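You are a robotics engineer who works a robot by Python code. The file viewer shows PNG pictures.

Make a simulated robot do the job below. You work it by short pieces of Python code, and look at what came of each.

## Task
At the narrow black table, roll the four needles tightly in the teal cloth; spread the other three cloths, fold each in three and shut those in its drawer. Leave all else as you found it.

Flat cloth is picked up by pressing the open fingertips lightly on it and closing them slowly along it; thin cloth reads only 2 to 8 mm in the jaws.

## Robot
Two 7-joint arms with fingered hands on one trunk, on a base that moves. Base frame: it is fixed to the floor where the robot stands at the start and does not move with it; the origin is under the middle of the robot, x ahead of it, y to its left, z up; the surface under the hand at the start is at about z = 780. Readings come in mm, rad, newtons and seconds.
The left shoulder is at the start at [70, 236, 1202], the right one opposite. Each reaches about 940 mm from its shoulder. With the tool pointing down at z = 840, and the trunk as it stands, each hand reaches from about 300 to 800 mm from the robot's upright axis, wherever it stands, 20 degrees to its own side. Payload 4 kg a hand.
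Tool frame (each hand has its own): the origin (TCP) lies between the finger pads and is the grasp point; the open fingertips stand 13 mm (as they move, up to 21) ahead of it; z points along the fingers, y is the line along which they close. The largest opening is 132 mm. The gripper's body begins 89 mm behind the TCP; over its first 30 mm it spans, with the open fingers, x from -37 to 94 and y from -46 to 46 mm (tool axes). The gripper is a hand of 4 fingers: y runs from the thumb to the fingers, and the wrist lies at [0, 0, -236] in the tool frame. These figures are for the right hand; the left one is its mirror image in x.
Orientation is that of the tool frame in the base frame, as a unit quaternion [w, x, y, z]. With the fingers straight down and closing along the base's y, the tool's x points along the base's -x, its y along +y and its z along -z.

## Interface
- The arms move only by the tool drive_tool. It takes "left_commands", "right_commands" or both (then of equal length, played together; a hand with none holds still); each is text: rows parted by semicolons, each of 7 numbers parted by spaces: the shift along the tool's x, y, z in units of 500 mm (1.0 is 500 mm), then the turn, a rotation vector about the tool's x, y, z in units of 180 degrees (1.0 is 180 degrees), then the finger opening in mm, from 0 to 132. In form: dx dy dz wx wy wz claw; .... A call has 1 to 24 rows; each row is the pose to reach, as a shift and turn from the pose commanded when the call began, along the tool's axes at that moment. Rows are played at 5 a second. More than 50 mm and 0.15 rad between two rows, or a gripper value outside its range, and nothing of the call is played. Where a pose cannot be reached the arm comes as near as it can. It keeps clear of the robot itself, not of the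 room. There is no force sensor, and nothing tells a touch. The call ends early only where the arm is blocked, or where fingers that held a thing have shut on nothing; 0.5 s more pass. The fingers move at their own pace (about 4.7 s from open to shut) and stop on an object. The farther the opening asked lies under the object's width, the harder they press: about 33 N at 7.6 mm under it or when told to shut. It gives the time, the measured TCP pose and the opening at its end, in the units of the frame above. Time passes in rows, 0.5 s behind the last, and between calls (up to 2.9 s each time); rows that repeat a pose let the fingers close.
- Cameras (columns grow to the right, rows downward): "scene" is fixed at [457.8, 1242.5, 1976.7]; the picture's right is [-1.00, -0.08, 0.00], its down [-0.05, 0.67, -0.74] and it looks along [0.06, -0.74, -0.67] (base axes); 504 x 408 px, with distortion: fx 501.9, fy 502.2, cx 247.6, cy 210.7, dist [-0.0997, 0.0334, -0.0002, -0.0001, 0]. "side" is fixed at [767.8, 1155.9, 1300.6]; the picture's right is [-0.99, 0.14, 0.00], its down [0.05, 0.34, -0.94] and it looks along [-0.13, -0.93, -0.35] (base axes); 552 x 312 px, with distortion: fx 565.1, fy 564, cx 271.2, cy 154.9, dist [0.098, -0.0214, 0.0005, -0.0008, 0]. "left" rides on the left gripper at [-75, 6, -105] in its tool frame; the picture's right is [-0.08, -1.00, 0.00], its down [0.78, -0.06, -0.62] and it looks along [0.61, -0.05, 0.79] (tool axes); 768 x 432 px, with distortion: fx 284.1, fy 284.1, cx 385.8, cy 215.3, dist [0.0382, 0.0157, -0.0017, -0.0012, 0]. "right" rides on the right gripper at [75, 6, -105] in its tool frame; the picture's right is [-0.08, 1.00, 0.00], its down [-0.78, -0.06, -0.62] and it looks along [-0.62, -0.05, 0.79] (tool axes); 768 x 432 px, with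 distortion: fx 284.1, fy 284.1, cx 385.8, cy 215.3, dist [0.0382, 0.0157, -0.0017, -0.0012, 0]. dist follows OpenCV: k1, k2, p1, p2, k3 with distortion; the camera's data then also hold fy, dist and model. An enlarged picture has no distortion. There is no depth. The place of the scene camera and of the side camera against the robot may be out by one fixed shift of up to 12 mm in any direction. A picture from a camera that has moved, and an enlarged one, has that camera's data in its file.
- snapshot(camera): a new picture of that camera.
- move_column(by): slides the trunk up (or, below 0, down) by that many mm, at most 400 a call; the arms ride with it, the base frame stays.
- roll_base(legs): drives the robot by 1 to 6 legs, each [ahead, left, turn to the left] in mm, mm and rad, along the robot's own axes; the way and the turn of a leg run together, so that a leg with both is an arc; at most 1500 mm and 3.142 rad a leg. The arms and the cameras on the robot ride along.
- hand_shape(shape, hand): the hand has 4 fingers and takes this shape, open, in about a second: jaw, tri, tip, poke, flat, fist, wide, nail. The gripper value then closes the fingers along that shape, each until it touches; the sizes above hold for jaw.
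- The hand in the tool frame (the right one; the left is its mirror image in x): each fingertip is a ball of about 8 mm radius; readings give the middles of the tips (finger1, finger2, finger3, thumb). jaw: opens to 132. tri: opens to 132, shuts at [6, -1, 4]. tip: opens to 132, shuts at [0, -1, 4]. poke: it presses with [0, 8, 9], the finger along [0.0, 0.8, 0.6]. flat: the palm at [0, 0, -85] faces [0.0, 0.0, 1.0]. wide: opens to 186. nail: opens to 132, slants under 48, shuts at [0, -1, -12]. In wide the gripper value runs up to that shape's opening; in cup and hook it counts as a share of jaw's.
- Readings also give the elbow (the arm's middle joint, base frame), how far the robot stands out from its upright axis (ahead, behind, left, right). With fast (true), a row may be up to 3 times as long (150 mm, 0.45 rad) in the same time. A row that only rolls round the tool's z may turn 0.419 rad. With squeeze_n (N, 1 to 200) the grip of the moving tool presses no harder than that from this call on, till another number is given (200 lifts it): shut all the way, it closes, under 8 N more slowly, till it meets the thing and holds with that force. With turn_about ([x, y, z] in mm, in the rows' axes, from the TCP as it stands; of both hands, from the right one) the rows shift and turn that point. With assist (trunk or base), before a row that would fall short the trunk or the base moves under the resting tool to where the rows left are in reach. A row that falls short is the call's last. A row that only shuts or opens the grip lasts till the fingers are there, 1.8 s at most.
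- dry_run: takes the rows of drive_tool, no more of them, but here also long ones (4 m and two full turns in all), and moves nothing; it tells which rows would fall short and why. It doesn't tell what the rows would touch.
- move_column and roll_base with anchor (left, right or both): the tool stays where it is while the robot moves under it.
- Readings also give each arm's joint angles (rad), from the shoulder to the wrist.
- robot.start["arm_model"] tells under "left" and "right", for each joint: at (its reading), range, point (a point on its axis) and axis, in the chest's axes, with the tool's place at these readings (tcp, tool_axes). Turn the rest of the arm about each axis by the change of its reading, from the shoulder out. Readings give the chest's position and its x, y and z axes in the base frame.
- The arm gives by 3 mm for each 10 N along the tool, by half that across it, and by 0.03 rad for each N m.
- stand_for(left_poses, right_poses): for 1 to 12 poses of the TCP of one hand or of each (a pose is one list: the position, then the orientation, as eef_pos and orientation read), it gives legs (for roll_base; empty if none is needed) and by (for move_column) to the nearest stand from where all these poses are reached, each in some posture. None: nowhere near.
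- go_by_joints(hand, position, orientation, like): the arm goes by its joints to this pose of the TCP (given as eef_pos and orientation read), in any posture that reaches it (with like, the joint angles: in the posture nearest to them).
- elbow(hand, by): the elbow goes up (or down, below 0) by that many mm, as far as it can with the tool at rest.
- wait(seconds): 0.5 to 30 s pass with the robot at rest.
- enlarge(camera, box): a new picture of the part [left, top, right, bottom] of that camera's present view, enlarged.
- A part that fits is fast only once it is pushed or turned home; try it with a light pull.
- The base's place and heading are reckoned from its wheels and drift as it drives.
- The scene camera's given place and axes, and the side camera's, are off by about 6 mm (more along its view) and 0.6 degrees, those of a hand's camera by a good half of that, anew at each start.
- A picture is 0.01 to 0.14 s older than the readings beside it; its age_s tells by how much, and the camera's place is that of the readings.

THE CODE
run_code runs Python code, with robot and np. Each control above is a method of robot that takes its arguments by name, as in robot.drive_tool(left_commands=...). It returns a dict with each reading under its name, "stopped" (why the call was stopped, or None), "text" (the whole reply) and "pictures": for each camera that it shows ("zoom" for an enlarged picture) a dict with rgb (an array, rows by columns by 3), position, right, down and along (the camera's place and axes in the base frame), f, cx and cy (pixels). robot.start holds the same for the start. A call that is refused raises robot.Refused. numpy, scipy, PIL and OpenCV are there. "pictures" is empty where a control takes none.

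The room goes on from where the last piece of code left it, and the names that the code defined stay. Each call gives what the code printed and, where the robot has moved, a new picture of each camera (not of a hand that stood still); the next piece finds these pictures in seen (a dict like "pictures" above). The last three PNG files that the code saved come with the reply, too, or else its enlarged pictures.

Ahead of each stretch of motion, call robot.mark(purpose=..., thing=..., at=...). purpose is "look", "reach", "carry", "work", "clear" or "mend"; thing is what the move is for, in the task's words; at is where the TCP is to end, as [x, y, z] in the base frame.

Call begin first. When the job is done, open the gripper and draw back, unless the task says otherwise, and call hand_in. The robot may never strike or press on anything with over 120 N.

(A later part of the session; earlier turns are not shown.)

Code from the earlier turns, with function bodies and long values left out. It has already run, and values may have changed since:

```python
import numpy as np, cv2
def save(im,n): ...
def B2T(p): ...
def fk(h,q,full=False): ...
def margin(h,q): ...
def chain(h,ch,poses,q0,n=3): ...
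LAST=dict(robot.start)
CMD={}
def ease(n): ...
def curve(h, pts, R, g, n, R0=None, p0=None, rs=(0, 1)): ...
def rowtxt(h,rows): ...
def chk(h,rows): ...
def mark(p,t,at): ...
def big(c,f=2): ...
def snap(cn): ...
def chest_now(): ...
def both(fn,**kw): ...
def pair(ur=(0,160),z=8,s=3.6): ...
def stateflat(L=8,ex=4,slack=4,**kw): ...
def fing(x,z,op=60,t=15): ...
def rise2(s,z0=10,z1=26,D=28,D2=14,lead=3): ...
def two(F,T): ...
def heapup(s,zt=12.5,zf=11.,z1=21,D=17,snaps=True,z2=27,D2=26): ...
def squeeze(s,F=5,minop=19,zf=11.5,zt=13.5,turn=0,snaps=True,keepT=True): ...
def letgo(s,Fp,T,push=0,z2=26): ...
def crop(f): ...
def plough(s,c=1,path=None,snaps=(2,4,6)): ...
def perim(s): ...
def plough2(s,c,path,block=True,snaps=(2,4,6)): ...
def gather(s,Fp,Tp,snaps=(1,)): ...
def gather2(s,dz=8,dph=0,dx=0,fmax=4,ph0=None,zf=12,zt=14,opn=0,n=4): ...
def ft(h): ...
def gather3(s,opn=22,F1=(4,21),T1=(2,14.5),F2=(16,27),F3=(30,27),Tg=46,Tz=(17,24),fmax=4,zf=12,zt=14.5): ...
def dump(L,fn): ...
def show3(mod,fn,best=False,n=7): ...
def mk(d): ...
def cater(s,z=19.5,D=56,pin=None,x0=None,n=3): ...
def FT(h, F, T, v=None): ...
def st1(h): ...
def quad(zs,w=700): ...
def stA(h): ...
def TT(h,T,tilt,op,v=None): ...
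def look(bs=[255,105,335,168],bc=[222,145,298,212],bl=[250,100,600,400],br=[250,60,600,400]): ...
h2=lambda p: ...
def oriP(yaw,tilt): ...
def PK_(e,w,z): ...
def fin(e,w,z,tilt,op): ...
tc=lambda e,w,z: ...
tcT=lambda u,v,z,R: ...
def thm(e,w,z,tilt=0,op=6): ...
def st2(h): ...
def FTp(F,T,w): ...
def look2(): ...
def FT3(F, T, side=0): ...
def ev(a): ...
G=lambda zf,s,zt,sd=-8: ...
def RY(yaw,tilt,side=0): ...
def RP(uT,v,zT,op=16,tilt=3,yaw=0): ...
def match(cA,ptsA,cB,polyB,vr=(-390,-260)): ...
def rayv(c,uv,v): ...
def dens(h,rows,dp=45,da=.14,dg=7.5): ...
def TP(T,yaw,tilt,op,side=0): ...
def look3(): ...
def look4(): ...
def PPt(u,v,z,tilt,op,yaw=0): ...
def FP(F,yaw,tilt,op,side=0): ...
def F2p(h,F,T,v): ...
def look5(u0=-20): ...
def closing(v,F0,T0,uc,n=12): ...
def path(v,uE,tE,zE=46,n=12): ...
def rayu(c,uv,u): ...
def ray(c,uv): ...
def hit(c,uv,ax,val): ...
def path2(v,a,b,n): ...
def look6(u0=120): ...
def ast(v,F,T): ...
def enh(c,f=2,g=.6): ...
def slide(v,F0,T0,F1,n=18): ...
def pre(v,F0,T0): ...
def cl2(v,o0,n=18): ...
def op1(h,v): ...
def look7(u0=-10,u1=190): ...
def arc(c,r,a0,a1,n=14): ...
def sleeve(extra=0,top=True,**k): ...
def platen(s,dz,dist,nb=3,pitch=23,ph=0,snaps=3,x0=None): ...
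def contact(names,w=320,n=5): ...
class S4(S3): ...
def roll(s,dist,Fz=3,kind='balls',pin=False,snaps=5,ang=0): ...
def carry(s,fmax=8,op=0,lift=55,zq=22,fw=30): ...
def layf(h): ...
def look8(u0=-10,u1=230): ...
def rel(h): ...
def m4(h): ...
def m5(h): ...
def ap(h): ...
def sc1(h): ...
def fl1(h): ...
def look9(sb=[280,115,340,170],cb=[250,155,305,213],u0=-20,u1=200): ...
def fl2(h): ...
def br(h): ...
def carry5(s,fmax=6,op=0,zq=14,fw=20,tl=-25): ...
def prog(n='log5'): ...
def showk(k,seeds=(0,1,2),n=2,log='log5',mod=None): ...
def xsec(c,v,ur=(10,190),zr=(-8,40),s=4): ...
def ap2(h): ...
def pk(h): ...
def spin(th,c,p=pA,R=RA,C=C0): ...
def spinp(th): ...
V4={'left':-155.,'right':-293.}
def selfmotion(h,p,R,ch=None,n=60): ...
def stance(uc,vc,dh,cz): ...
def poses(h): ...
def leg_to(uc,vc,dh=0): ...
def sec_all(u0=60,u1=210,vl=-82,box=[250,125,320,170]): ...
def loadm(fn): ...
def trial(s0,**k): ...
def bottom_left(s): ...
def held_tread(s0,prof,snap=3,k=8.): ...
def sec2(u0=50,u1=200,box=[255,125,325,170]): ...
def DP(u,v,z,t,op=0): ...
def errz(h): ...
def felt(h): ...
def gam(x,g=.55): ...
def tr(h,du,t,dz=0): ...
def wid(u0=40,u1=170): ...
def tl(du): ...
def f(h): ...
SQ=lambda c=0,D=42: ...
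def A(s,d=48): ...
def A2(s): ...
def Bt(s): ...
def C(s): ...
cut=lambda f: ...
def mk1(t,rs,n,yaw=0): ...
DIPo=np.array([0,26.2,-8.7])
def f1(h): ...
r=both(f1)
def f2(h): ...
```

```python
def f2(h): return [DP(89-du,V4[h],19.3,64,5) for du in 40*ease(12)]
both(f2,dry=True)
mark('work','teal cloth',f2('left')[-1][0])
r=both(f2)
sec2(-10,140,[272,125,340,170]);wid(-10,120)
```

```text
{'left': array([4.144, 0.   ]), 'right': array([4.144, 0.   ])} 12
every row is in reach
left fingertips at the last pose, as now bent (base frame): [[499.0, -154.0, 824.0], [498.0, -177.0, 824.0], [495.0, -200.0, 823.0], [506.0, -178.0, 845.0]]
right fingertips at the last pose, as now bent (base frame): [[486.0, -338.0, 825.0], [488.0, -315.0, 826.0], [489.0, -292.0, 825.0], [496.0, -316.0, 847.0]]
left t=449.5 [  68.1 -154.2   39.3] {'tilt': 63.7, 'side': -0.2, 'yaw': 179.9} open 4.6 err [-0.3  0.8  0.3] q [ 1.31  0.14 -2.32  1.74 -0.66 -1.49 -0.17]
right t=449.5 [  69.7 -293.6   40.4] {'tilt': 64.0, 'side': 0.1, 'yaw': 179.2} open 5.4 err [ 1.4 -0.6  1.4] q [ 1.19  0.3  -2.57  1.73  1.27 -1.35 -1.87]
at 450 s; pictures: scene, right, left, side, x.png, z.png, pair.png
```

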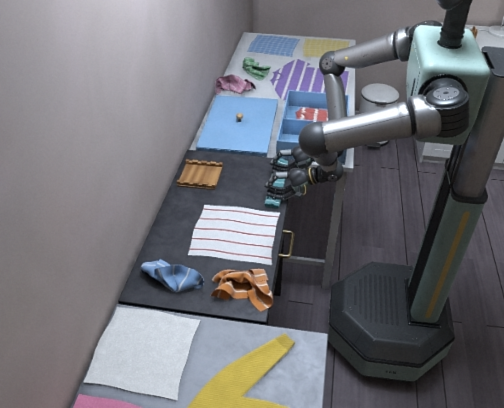

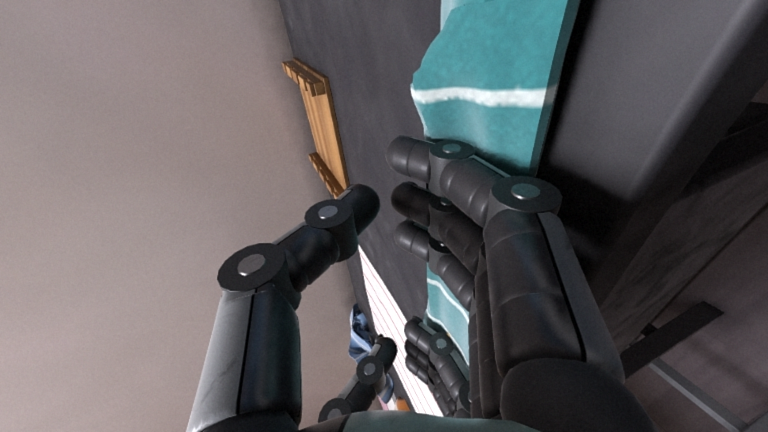

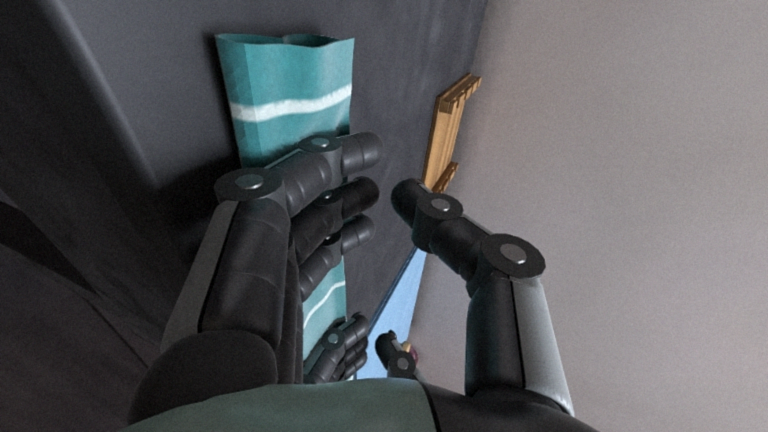

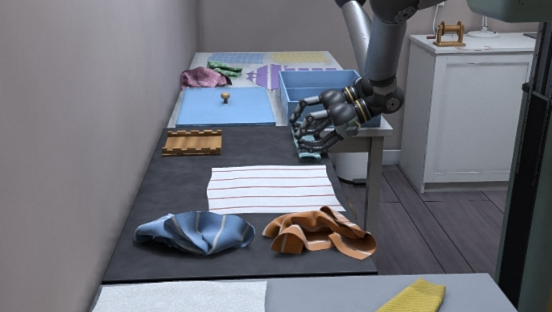

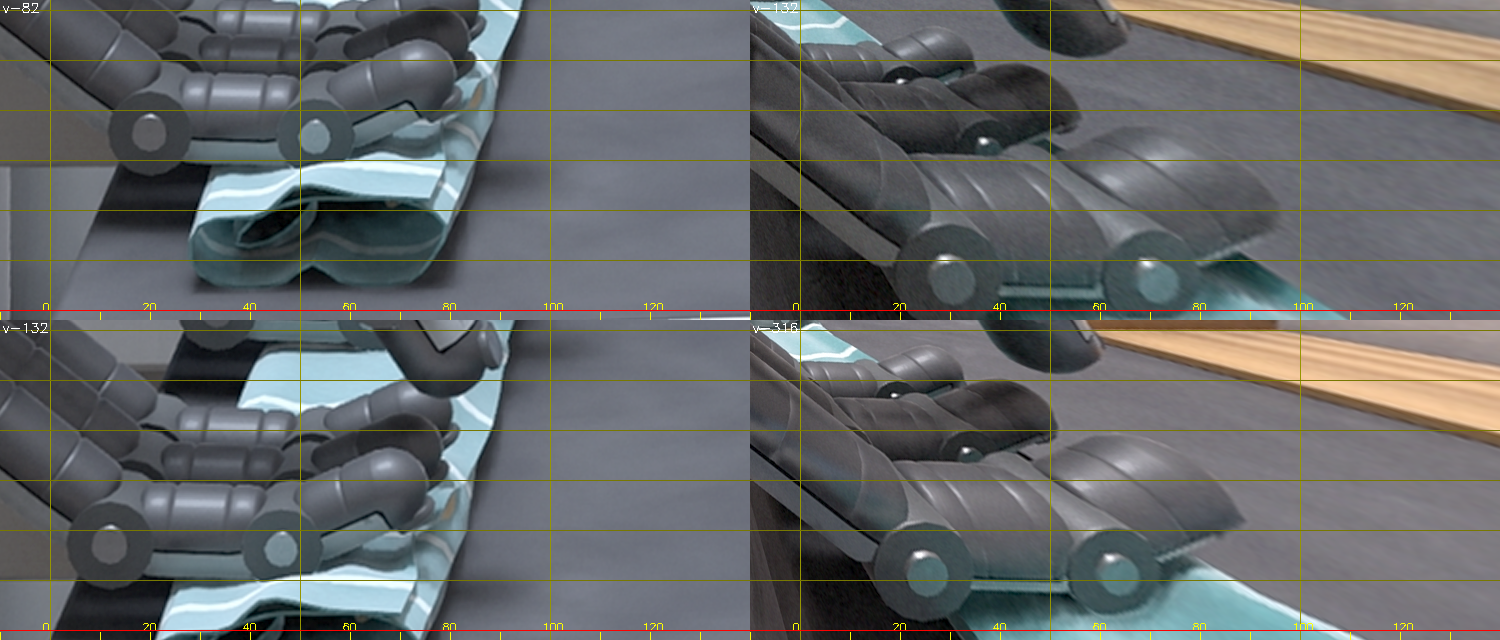

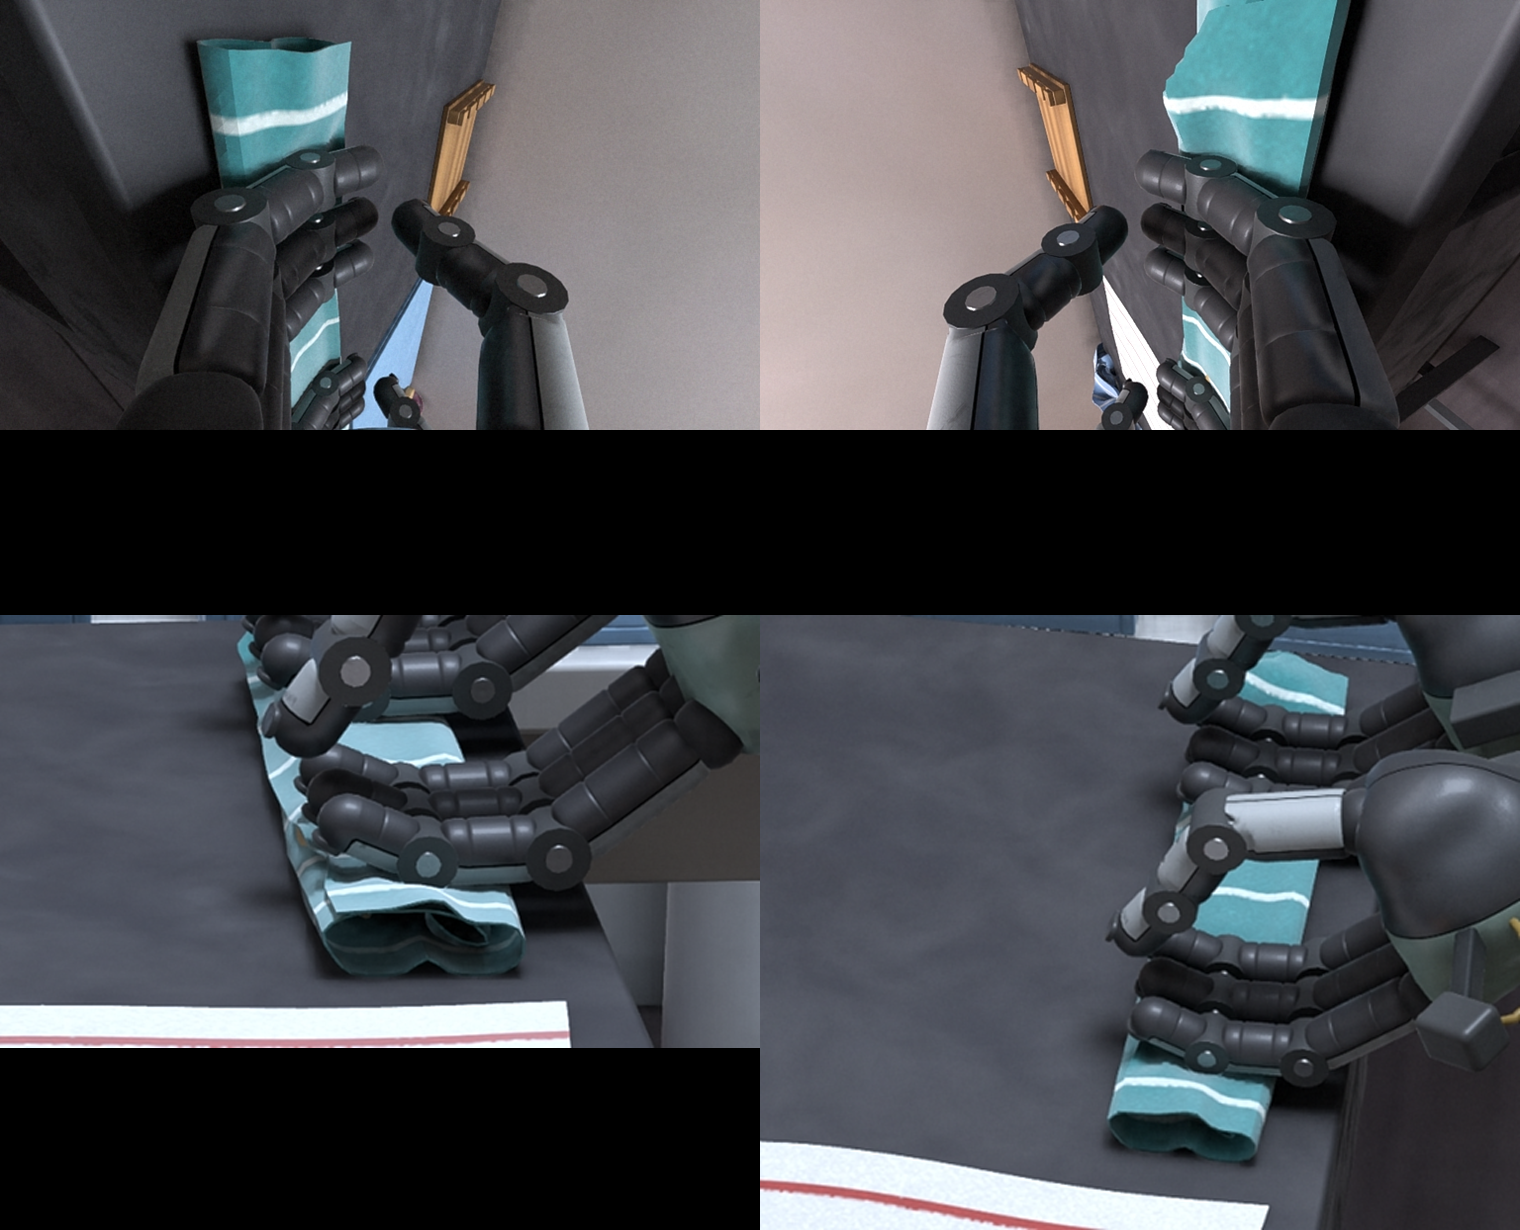

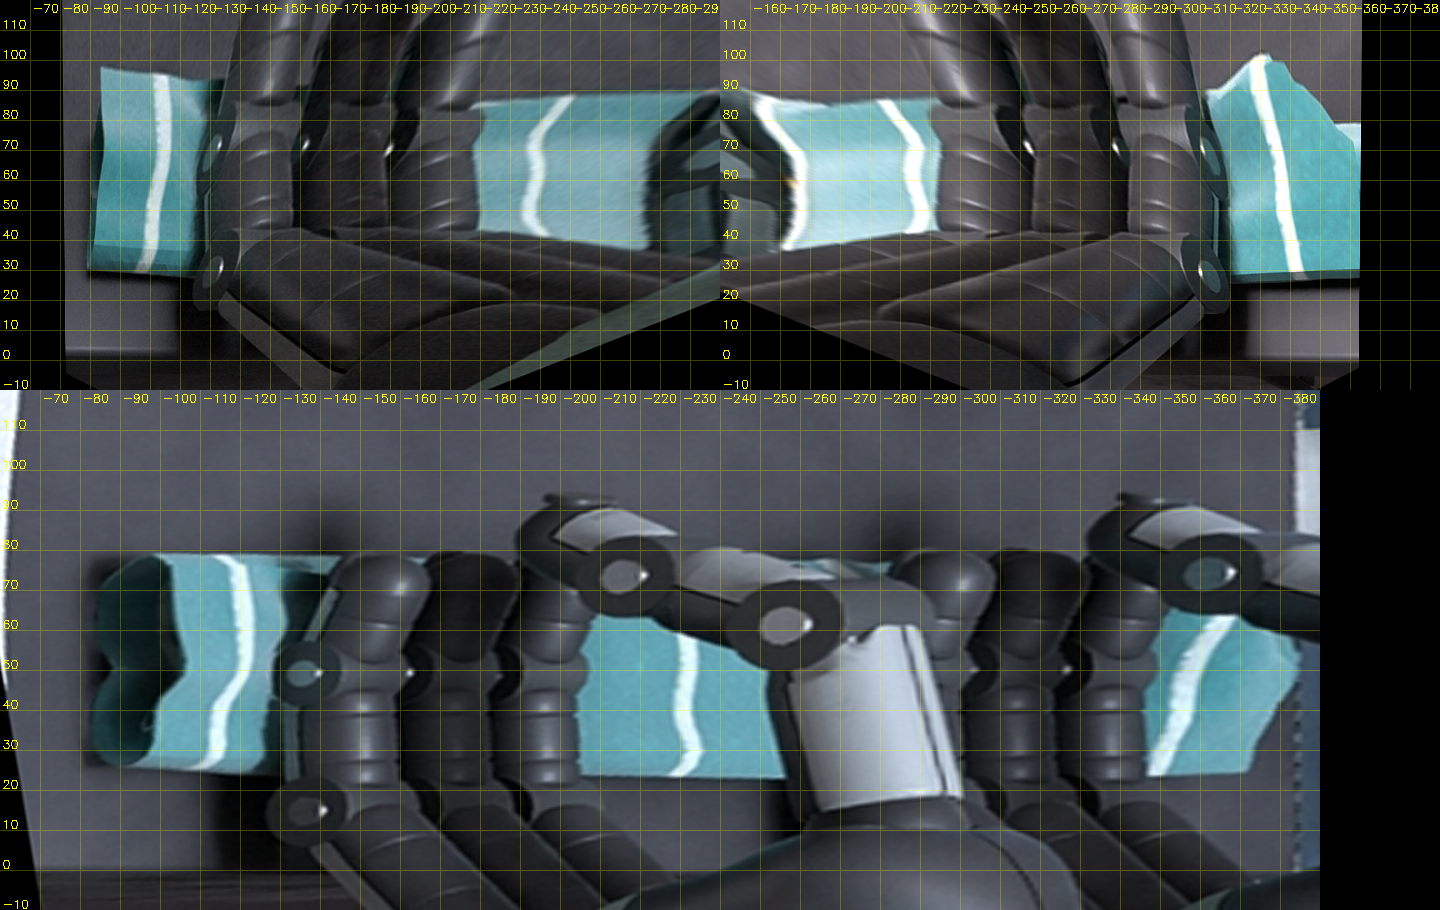

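```python
def f3(h,d=14,t1=60): return [DP(49-d*s,V4[h],19.3,64+(t1-64)*s,5) for s in ease(5)]
for d,t1 in((14,64),(14,60),(16,56)):
    r=robot.dry_run(**{h+'_commands':rowtxt(h,f3(h,d,t1)) for h in V4});print(d,t1,r['text'][:160])
```

```text
14 64 every row is in reach
left fingertips at the last pose, as now bent (base frame): [[485.0, -153.0, 824.0], [484.0, -176.0, 824.0], [482.0, -199.0, 823.0], [492.
14 60 every row is in reach
left fingertips at the last pose, as now bent (base frame): [[486.0, -153.0, 823.0], [485.0, -176.0, 823.0], [482.0, -199.0, 822.0], [494.
16 56 every row is in reach
left fingertips at the last pose, as now bent (base frame): [[484.0, -153.0, 822.0], [483.0, -176.0, 821.0], [481.0, -199.0, 820.0], [494.
at 450 s; pictures: scene, side
```

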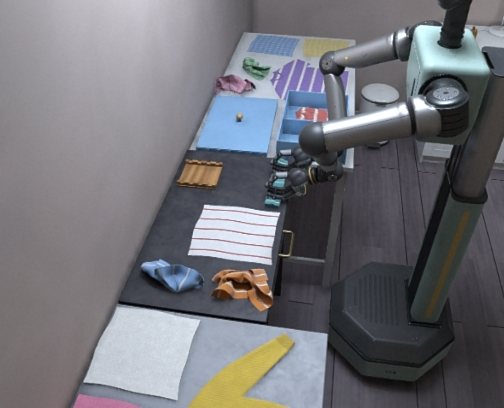

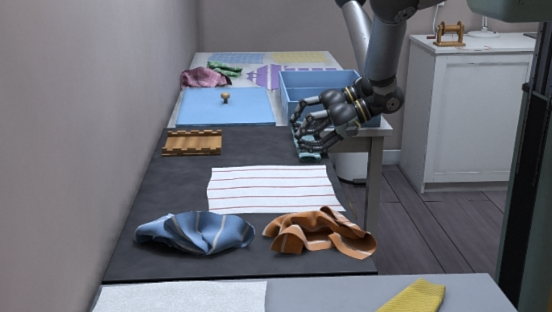

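```python
def f(h):
    v=V4[h];rows=f3(h,14,64);p,R,g=rows[-1]
    rows+=[(p+[0,0,dz],R,5) for dz in(4,12,22)]
    rows+=curve(h,[[56,v,76],[54,v,80]],RY(0,22),5,9,R0=R,p0=p+[0,0,22]);return rows
both(f,dry=True)
r=both(f)
sec2(-10,140,[272,125,340,170]);wid(-10,120)
```

```text
{'left': array([10.   ,  0.081]), 'right': array([10.   ,  0.081])} 17
every row is in reach
left fingertips at the last pose, as now bent (base frame): [[478.0, -152.0, 868.0], [476.0, -175.0, 867.0], [473.0, -198.0, 867.0], [496.0, -177.0, 877.0]]
right fingertips at the last pose, as now bent (base frame): [[464.0, -336.0, 870.0], [466.0, -313.0, 870.0], [468.0, -290.0, 870.0], [486.0, -315.0, 880.0]]
left t=454.8 [  53.3 -154.2   79.9] {'tilt': 21.9, 'side': -0.1, 'yaw': 179.8} open 4.3 err [-0.7  0.8 -0.1] q [ 1.17  0.34 -1.49  1.71 -1.45 -0.75 -0.28]
right t=454.8 [  53.7 -293.    79.5] {'tilt': 21.7, 'side': -0.0, 'yaw': -179.8} open 5.1 err [-0.3 -0.  -0.5] q [ 0.15  0.1  -0.44  1.92 -0.06 -1.67 -2.64]
at 455 s; pictures: scene, right, left, side, x.png, z.png, pair.png
```

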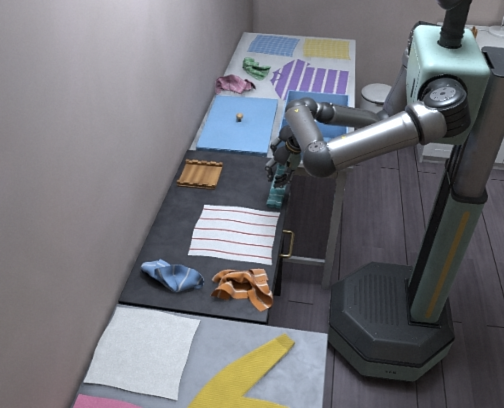

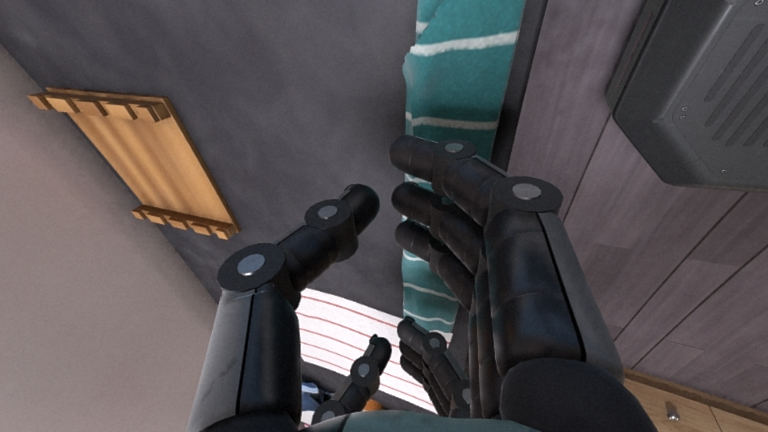

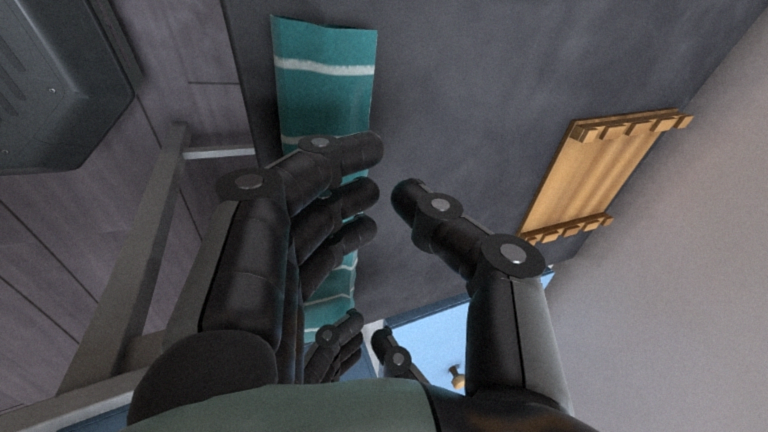

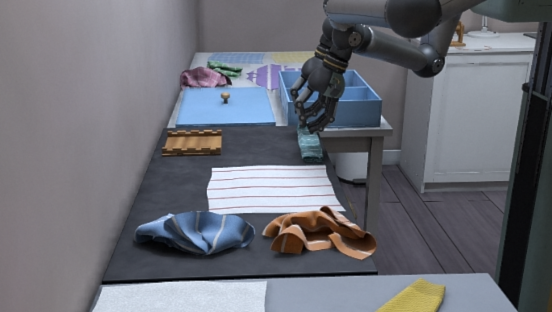

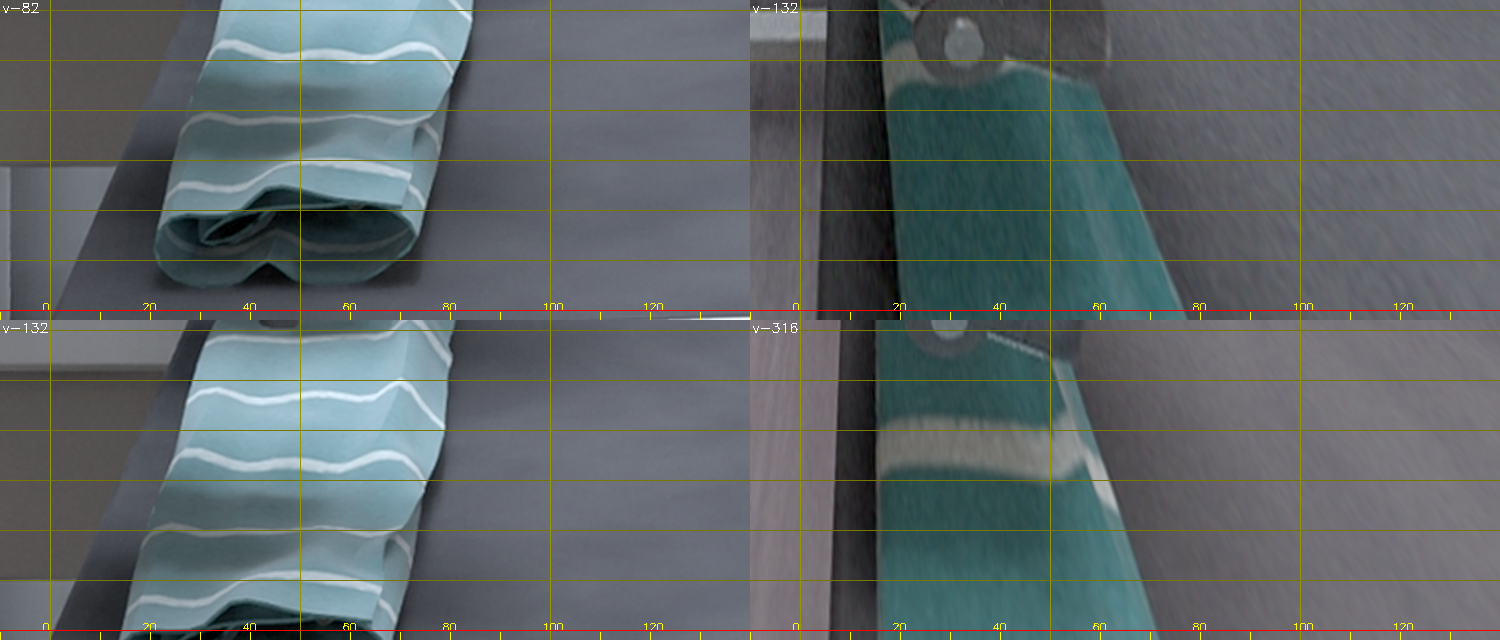

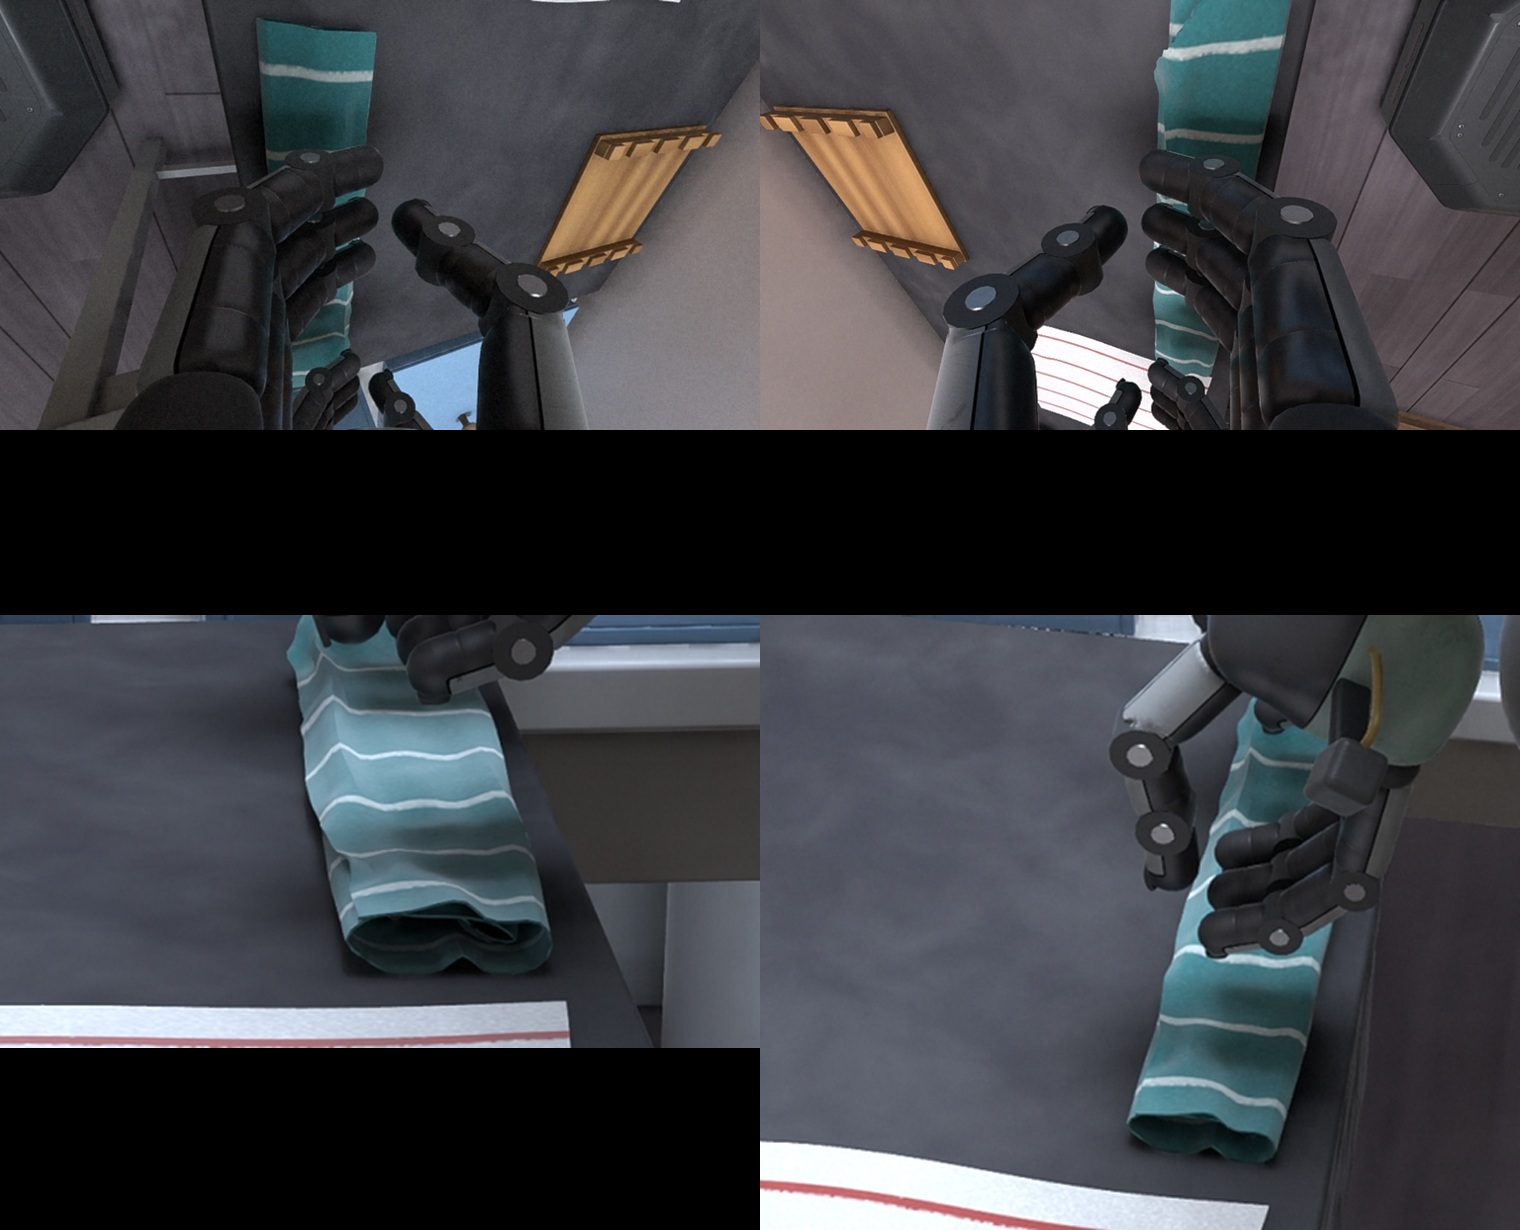

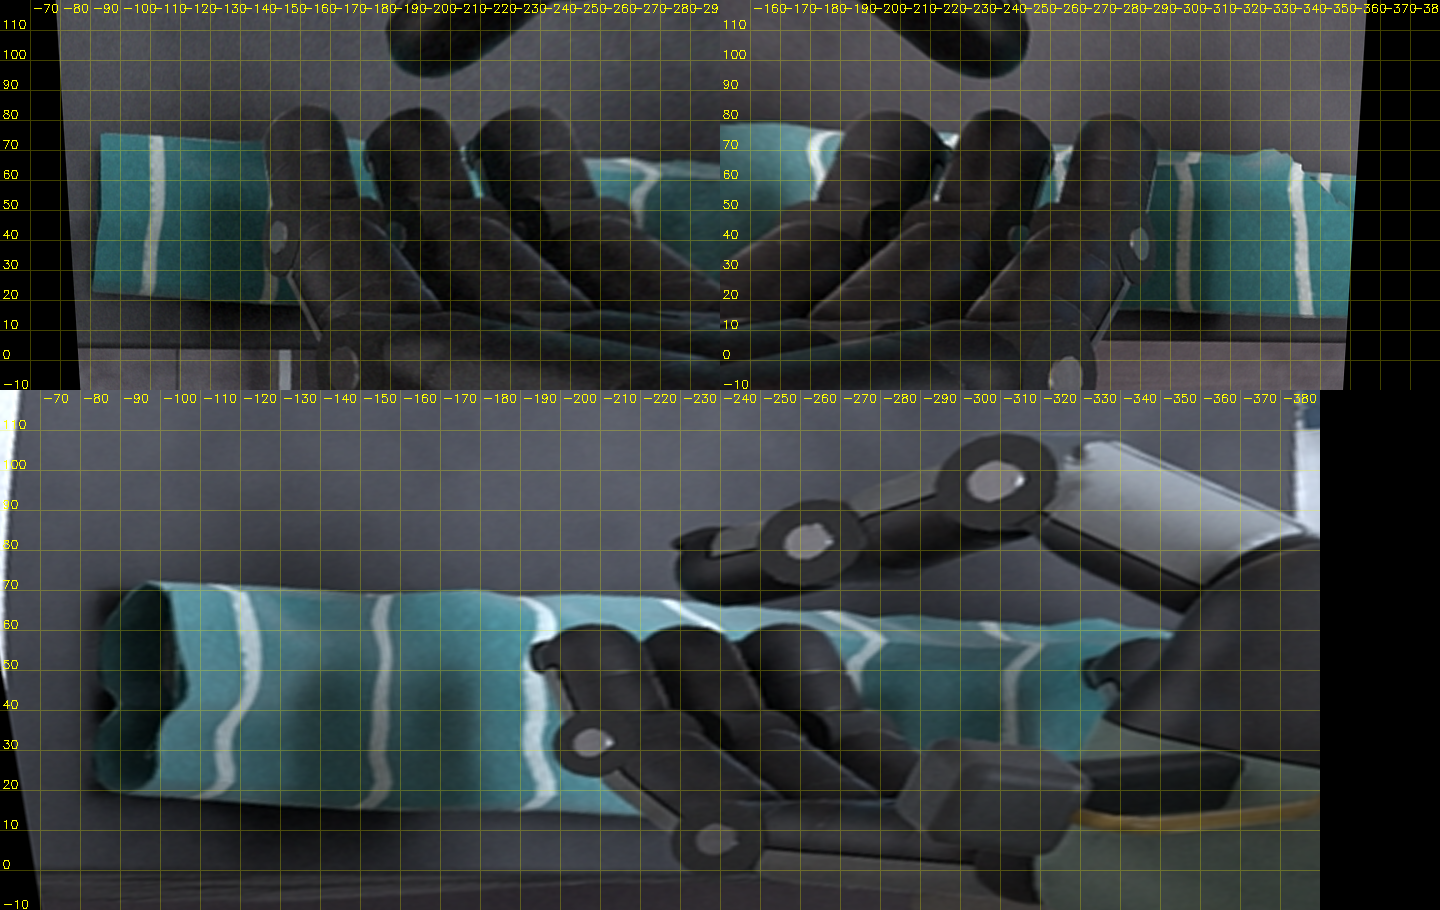

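```python
print(B2T(LAST['right_elbow']).round(),B2T(LAST['left_elbow']).round())
V4={'left':-140.,'right':-307.};UC={'left':44.,'right':41.}
def f(h):
    v=V4[h];c=UC[h];p1,R1,_=FT3((c-44,v,10.5),(c+44,v,10.5))
    return curve(h,[p1+[2,0,58],p1+[0,0,30],p1],R1,70,19,rs=(0,.6))
both(f,dry=True)
print([round(r[0][2]) for r in f('left')])
```

```text
[-333. -452.  178.] [-99. 128. 387.]
{'left': array([5.816, 0.035]), 'right': array([5.914, 0.035])} 19
every row is in reach
left fingertips at the last pose, as now bent (base frame): [[465.0, -136.0, 807.0], [462.0, -159.0, 806.0], [461.0, -182.0, 807.0], [485.0, -161.0, 807.0]]
right fingertips at the last pose, as now bent (base frame): [[446.0, -349.0, 807.0], [448.0, -326.0, 808.0], [449.0, -303.0, 808.0], [470.0, -328.0, 810.0]]
[80, 79, 78, 76, 74, 72, 68, 63, 57, 51, 46, 41, 36, 32, 28, 24, 20, 17, 15]
at 455 s; pictures: scene, side
```

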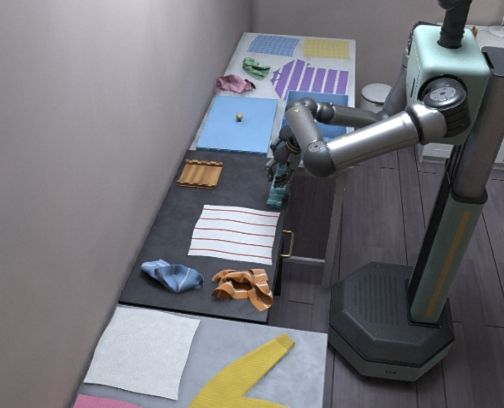

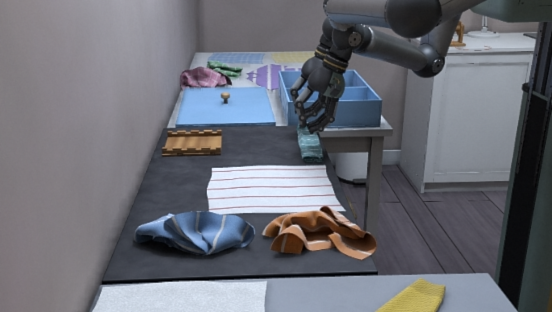

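```python
print({k:v for k,v in LAST.items() if k not in('pictures','text')})
cs=snap('scene');sd=snap('side');cl=snap('left');cr=snap('right')
save(np.vstack([big(cs,2.2)[:, :1100],big(sd,2)[:, :1100]]),'a.png')
save(np.vstack([cl['rgb'],cr['rgb']]),'b.png')
```

```text
{'stopped': None, 'time_s': 454.8, 'left_eef_pos': [482.4, -175.3, 876.4], 'left_orientation': [0.128, -0.663, 0.724, -0.14], 'left_opening': 4.3, 'left_shape': 'jaw', 'left_fingertips': [[-22.8, 9.8, 4.4], [0.3, 11.1, 6.2], [23.3, 10.3, 5.5], [0.4, -12.3, 4.2]], 'left_joint angles': [1.169, 0.344, -1.492, 1.71, -1.45, -0.754, -0.281], 'left_elbow': [354.0, 119.0, 1183.0], 'right_eef_pos': [473.6, -313.9, 878.0], 'right_orientation': [0.127, -0.665, 0.722, -0.139], 'right_opening': 5.1, 'right_shape': 'jaw', 'right_fingertips': [[22.9, 11.6, 6.0], [0.1, 11.0, 5.0], [-23.0, 10.4, 5.0], [0.3, -11.3, 2.5]], 'right_joint angles': [0.152, 0.101, -0.435, 1.923, -0.059, -1.67, -2.644], 'right_elbow': [72.1, -438.9, 974.0], 'trunk travel left (down, up)': [-791.0, 149.0], 'robot x, y, heading': [-54.5, -172.5, -0.086], 'stands out': [580.0, 290.0, 390.0, 320.0], 'chest position': [-51.1, -169.5, 1312.6], 'chest axes': [[0.9961, -0.0878, -0.0032], [0.0878, 0.9961, -0.0001], [0.0032, -0.0002, 1.0]], 'arm_model': {'left': {'at': [2.1677, 0.11013, -2.00695, 1.43257, -1.30428, 0.64246, -1.86314], 'range': [[-1.15192, 2.96706], [-0.40143, 2.56563], [-2.56563, 2.56563], [0.03491, 2.51327], [-1.46608, 1.46608], [-2.00713, 2.00713], [-3.00197, 3.00197]], 'point': [[65.7, 164.0, 0.3], [65.7, 237.3, 0.2], [151.1, 248.8, 58.7], [360.6, 247.4, 186.1], [505.4, 8.9, 145.7], [550.2, 22.5, 82.7], [550.0, 22.4, 27.7]], 'axis': [[0.0, -1.0, 0.0015], [-0.565, 0.0012, 0.8251], [-0.8201, -0.1107, -0.5614], [0.4738, 0.4187, -0.7747],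 [-0.7681, -0.2338, -0.5962], [-0.2908, 0.9568, -0.0007], [0.0035, 0.0018, 1.0]], 'slides': [False, False, False, False, False, False, False], 'tcp': [549.4, 22.1, -153.6], 'tool_axes': [[-1.0, -0.0027, 0.0035], [-0.0027, 1.0, -0.0018], [-0.0035, -0.0018, -1.0]]}, 'right': {'at': [-0.45379, 2.38115, 0.30962, 1.72177, -1.15942, 0.65188, 0.60458], 'range': [[-1.15192, 2.96706], [-0.40143, 2.56563], [-2.56563, 2.56563], [0.03491, 2.51327], [-1.46608, 1.46608], [-2.00713, 2.00713], [-3.00197, 3.00197]], 'point': [[65.7, -160.5, 0.8], [65.7, -233.8, 0.9], [98.5, -305.5, 68.9], [205.0, -465.9, 220.7], [468.8, -396.2, 149.8], [495.9, -435.8, 87.8], [495.9, -436.3, 32.8]], 'axis': [[0.0, -1.0, 0.0015], [-0.9003, 0.0006, 0.4352], [0.3153, -0.6883, 0.6533], [0.0114, 0.6911, 0.7227], [0.4545, -0.6473, 0.6119], [0.8209, 0.571, -0.0056], [-0.0008, -0.0087, -1.0]], 'slides': [False, False, False, False, False, False, False], 'tcp': [495.7, -437.9, -148.6], 'tool_axes': [[-1.0, -0.0032, 0.0008], [-0.0032, 1.0, -0.0087], [-0.0008, -0.0087, -1.0]]}}, "left joints allow a turn about the tool's z of": [3.142, -3.316], 'stopped in row 8 (left hand)': 'the held thing left the tool; the commanded pose is now the measured one', "right joints allow a turn about the tool's z of": [6.283, -1.047], 'stopped in row 10 (left hand)': 'the held thing left the tool; the commanded pose is now the measured one', 'stopped in row 4 (right hand)': 'the held thing left the tool; the commanded pose is now the measured one', 'stopped in row 3 (left hand)': 'the held thing left the tool; the commanded pose is now the measured one'}
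at 455 s; pictures: a.png, b.png
```

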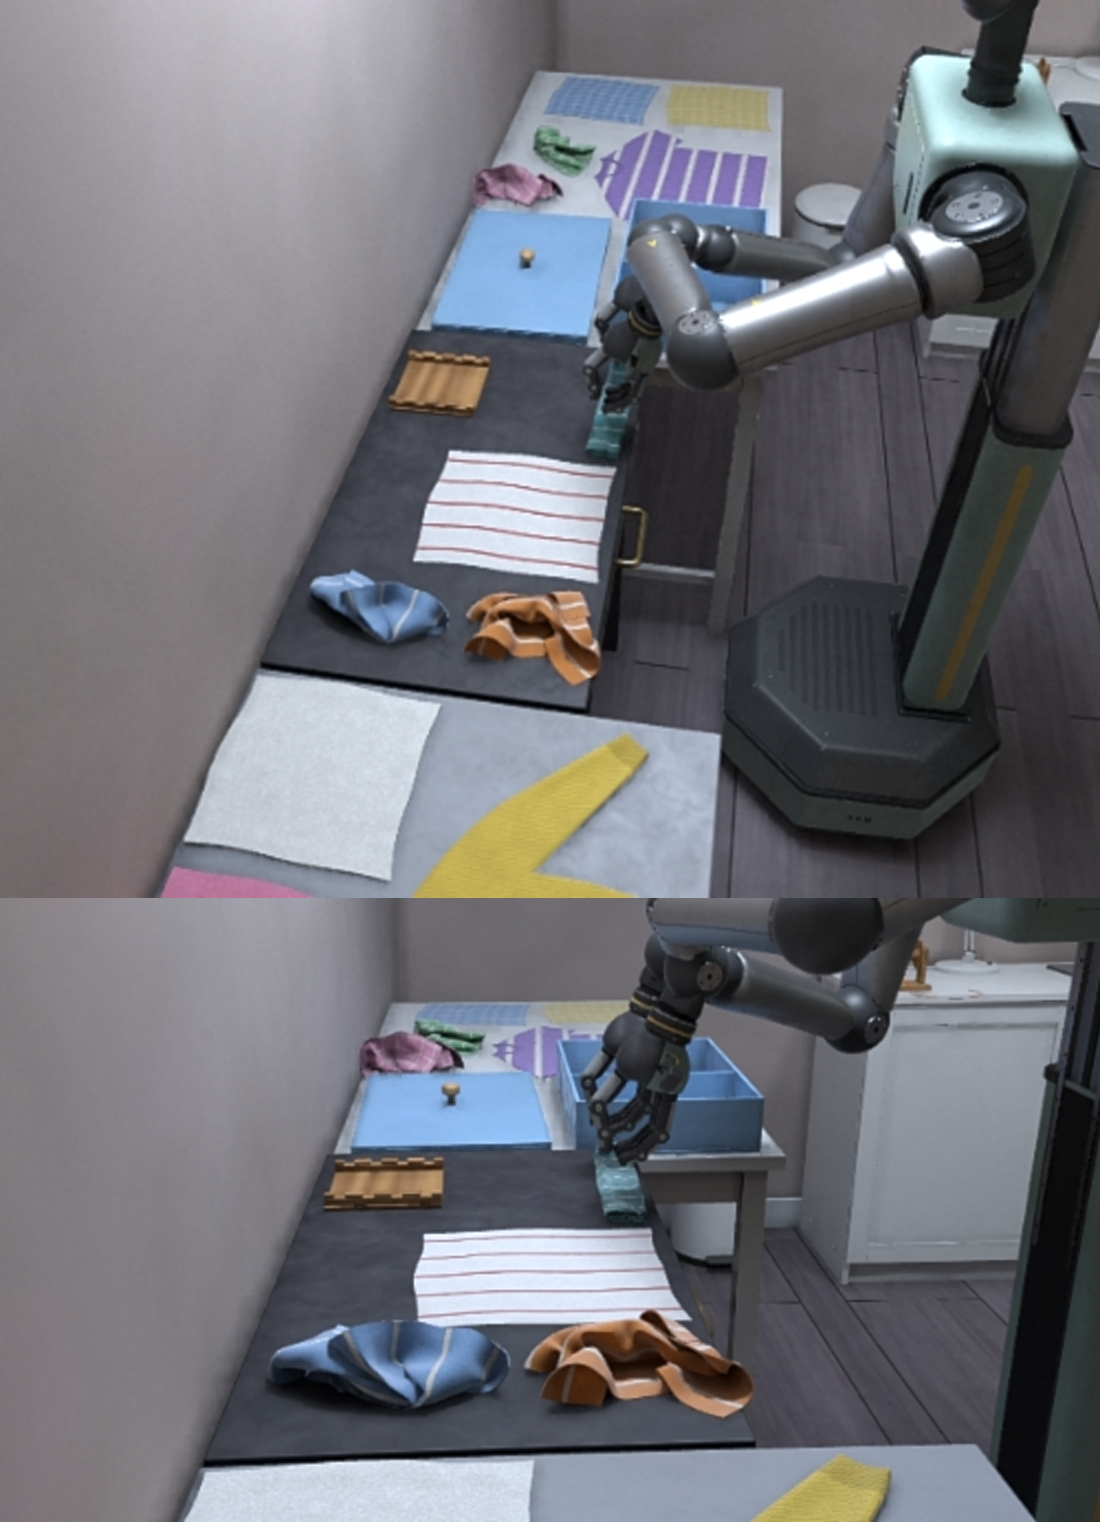

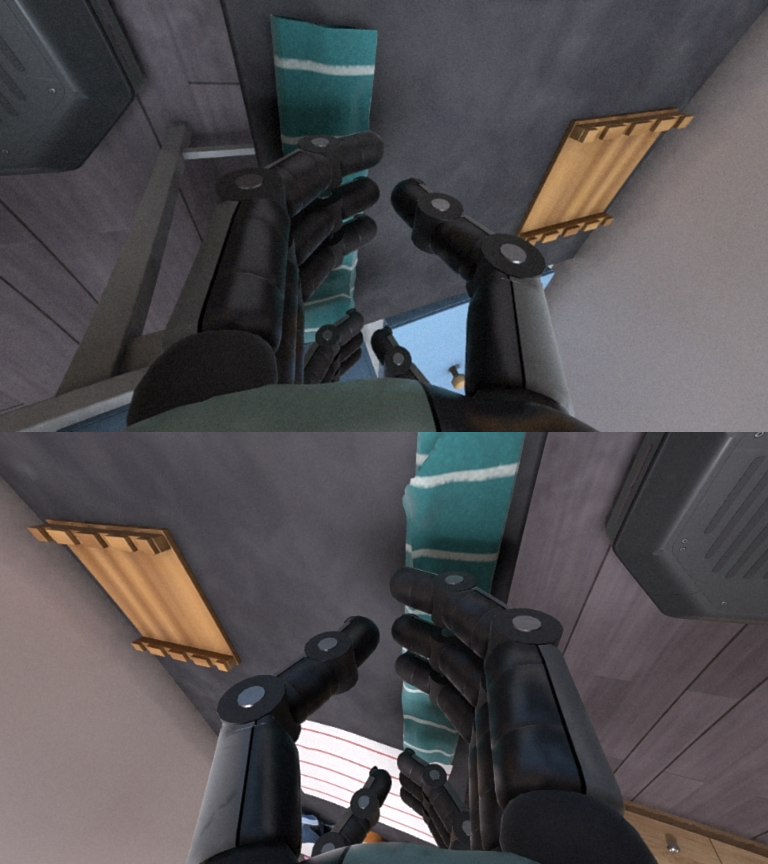

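```python
rows=f('right');ch=chest_now()
c=chain('right',ch,[(p,R) for p,R,g in rows],LAST['right_joint angles'])
for (q,e1,e2),r in list(zip(c,rows))[::3]:
    pts=fk('right',q,True)[2]
    print(q.round(2),round(e1,1),B2T(ch[0]+ch[1]@pts[3]).round(),B2T(ch[0]+ch[1]@pts[4]).round(),r[0].round())
p,R,g=rows[-1]
for q,el in selfmotion('right',p,R)[::3]: print(q.round(2),el.round(),round(margin('right',q),2))
both(f,dry=True)
```

```text
[ 0.14 -0.06 -0.19  1.89 -0.68 -1.73 -2.3 ] 0.0 [-333. -401.  174.] [ -73. -353.  273.] [  52. -295.   80.]
[ 0.15 -0.15 -0.1   1.86 -0.66 -1.83 -2.42] 0.0 [-328. -374.  179.] [ -63. -355.  272.] [  45. -305.   76.]
[ 0.19 -0.19 -0.06  1.79 -0.6  -1.9  -2.5 ] 0.0 [-316. -362.  184.] [ -47. -351.  269.] [  41. -307.   68.]
[ 0.23 -0.21 -0.03  1.68 -0.58 -1.94 -2.53] 0.2 [-301. -355.  190.] [ -27. -349.  257.] [  40. -307.   52.]
[ 0.26 -0.22 -0.    1.61 -0.6  -1.94 -2.51] 0.1 [-294. -354.  193.] [ -17. -350.  245.] [  40. -307.   36.]
[ 0.25 -0.21  0.01  1.58 -0.66 -1.91 -2.47] 0.1 [-294. -356.  193.] [ -15. -353.  234.] [  40. -307.   24.]
[ 0.25 -0.21  0.02  1.55 -0.7  -1.89 -2.43] 0.1 [-294. -358.  192.] [ -14. -355.  227.] [  40. -307.   15.]
[ 0.24 -0.05 -0.29  1.6   0.1  -1.86 -2.95] [-297. -403.  184.] 0.06
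[ 0.31  0.04 -0.5   1.56  0.65 -1.89  2.98] [-277. -428.  191.] 0.02
[ 0.31  0.04 -0.5   1.56  0.65 -1.89  2.98] [-277. -428.  191.] 0.02
[ 0.41  0.1  -0.69  1.48  1.09 -1.96  2.7 ] [-248. -445.  205.] 0.05
[ 1.11  0.4  -1.43  1.39 -1.45 -0.4  -0.65] [-112. -538.  370.] 0.02
[ 1.45  0.36 -2.    1.48 -1.1  -0.06 -0.44] [ -79. -524.  461.] 0.37
[ 1.65  0.23 -2.36  1.54 -0.81  0.12 -0.26] [ -67. -487.  519.] 0.21
{'left': array([5.816, 0.035]), 'right': array([5.914, 0.035])} 19
every row is in reach
left fingertips at the last pose, as now bent (base frame): [[465.0, -136.0, 807.0], [462.0, -159.0, 806.0], [461.0, -182.0, 807.0], [485.0, -161.0, 807.0]]
right fingertips at the last pose, as now bent (base frame): [[446.0, -349.0, 807.0], [448.0, -326.0, 808.0], [449.0, -303.0, 808.0], [470.0, -328.0, 810.0]]
at 455 s; pictures: scene, side
```

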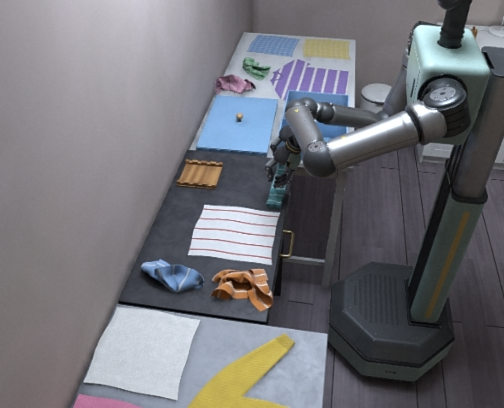

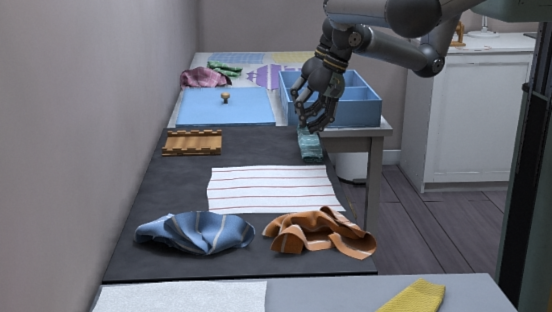

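```python
p,R=CMD['right']
for q,el in selfmotion('right',p,R,n=120)[::4]: print(q.round(2),el.round(),round(margin('right',q),2))
```

```text
[ 0.13 -0.01 -0.25  1.91 -0.62 -1.69 -2.29] [-334. -418.  173.] 0.32
[ 0.16 -0.13 -0.09  1.86 -1.08 -1.73 -2.01] [-324. -381.  179.] 0.27
[ 0.2  -0.26  0.06  1.81 -1.45 -1.82 -1.81] [-312. -341.  190.] 0.02
[ 0.21  0.19 -0.63  1.92  0.5  -1.68 -2.98] [-312. -476.  182.] 0.02
[ 0.21  0.19 -0.63  1.92  0.5  -1.68 -2.98] [-312. -476.  182.] 0.02
[ 0.33  0.25 -0.83  1.87  1.01 -1.72  2.98] [-278. -491.  197.] 0.02
[ 0.33  0.25 -0.83  1.87  1.01 -1.72  2.98] [-278. -491.  197.] 0.02
[ 0.33  0.25 -0.83  1.87  1.01 -1.72  2.98] [-278. -491.  197.] 0.02
[ 0.49  0.29 -1.04  1.81  1.45 -1.82  2.75] [-236. -504.  221.] 0.02
[ 0.49  0.29 -1.04  1.81  1.45 -1.82  2.75] [-235. -504.  221.] 0.02
[ 1.1   0.51 -1.39  1.81 -1.45 -0.77 -0.4 ] [-124. -571.  374.] 0.02
[ 1.1   0.51 -1.39  1.81 -1.45 -0.77 -0.4 ] [-124. -571.  374.] 0.02
[ 1.33  0.5  -1.71  1.84 -1.26 -0.64 -0.3 ] [-101. -569.  434.] 0.2
[ 1.81  0.25 -2.38  1.9  -0.79 -0.37 -0.02] [ -73. -493.  574.] 0.19
at 455 s; pictures: none, as the robot has not moved
```

```python
for c in (41,60,78,90):
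  for tl in (0,):
    p,R,g=FT3((c-23.5,-307,10.5),(c+23.5,-307,10.5))
    S=selfmotion('right',p,R,n=80)
    S=[s for s in S if s[0][0]<.8]
    S.sort(key=lambda s:-margin('right',s[0]))
    print(c,[(s[0].round(2),s[1].round()) for s in S[:2]])
    S=selfmotion('left',p+[0,167,0],R,n=60);S.sort(key=lambda s:-margin('left',s[0]));print('  L',[(s[0].round(2),s[1].round()) for s in S[:1]])
```

```text
41 [(array([ 0.25, -0.17, -0.06,  1.57, -0.5 , -1.88, -2.56]), array([-296., -368.,  189.])), (array([ 0.27, -0.23,  0.05,  1.53, -0.76, -1.91, -2.4 ]), array([-290., -353.,  195.]))]
  L [(array([ 1.39,  0.23, -1.9 ,  1.37, -1.18, -0.08, -0.42]), array([-71.,  90., 441.]))]
60 [(array([ 0.3 , -0.08, -0.24,  1.52,  0.01, -1.85, -2.9 ]), array([-280., -394.,  192.])), (array([ 0.36,  0.01, -0.48,  1.47,  0.66, -1.87,  2.95]), array([-260., -418.,  199.]))]
  L [(array([ 1.58,  0.1 , -2.25,  1.35, -0.91,  0.17, -0.28]), array([-61.,  53., 495.]))]
78 [(array([ 0.39, -0.21,  0.08,  1.36, -0.84, -1.87, -2.31]), array([-250., -360.,  211.])), (array([ 0.41, -0.22,  0.1 ,  1.35, -0.92, -1.88, -2.26]), array([-247., -357.,  213.]))]
  L [(array([ 1.51,  0.12, -2.14,  1.24, -1.01,  0.14, -0.39]), array([-62.,  56., 474.]))]
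90 [(array([ 0.38, -0.13, -0.12,  1.38, -0.3 , -1.81, -2.7 ]), array([-252., -381.,  206.])), (array([ 0.39, -0.15, -0.06,  1.37, -0.47, -1.82, -2.58]), array([-250., -376.,  208.]))]
  L [(array([ 1.45,  0.12, -2.04,  1.15, -1.1 ,  0.1 , -0.49]), array([-65.,  55., 457.]))]
at 455 s; pictures: none, as the robot has not moved
```

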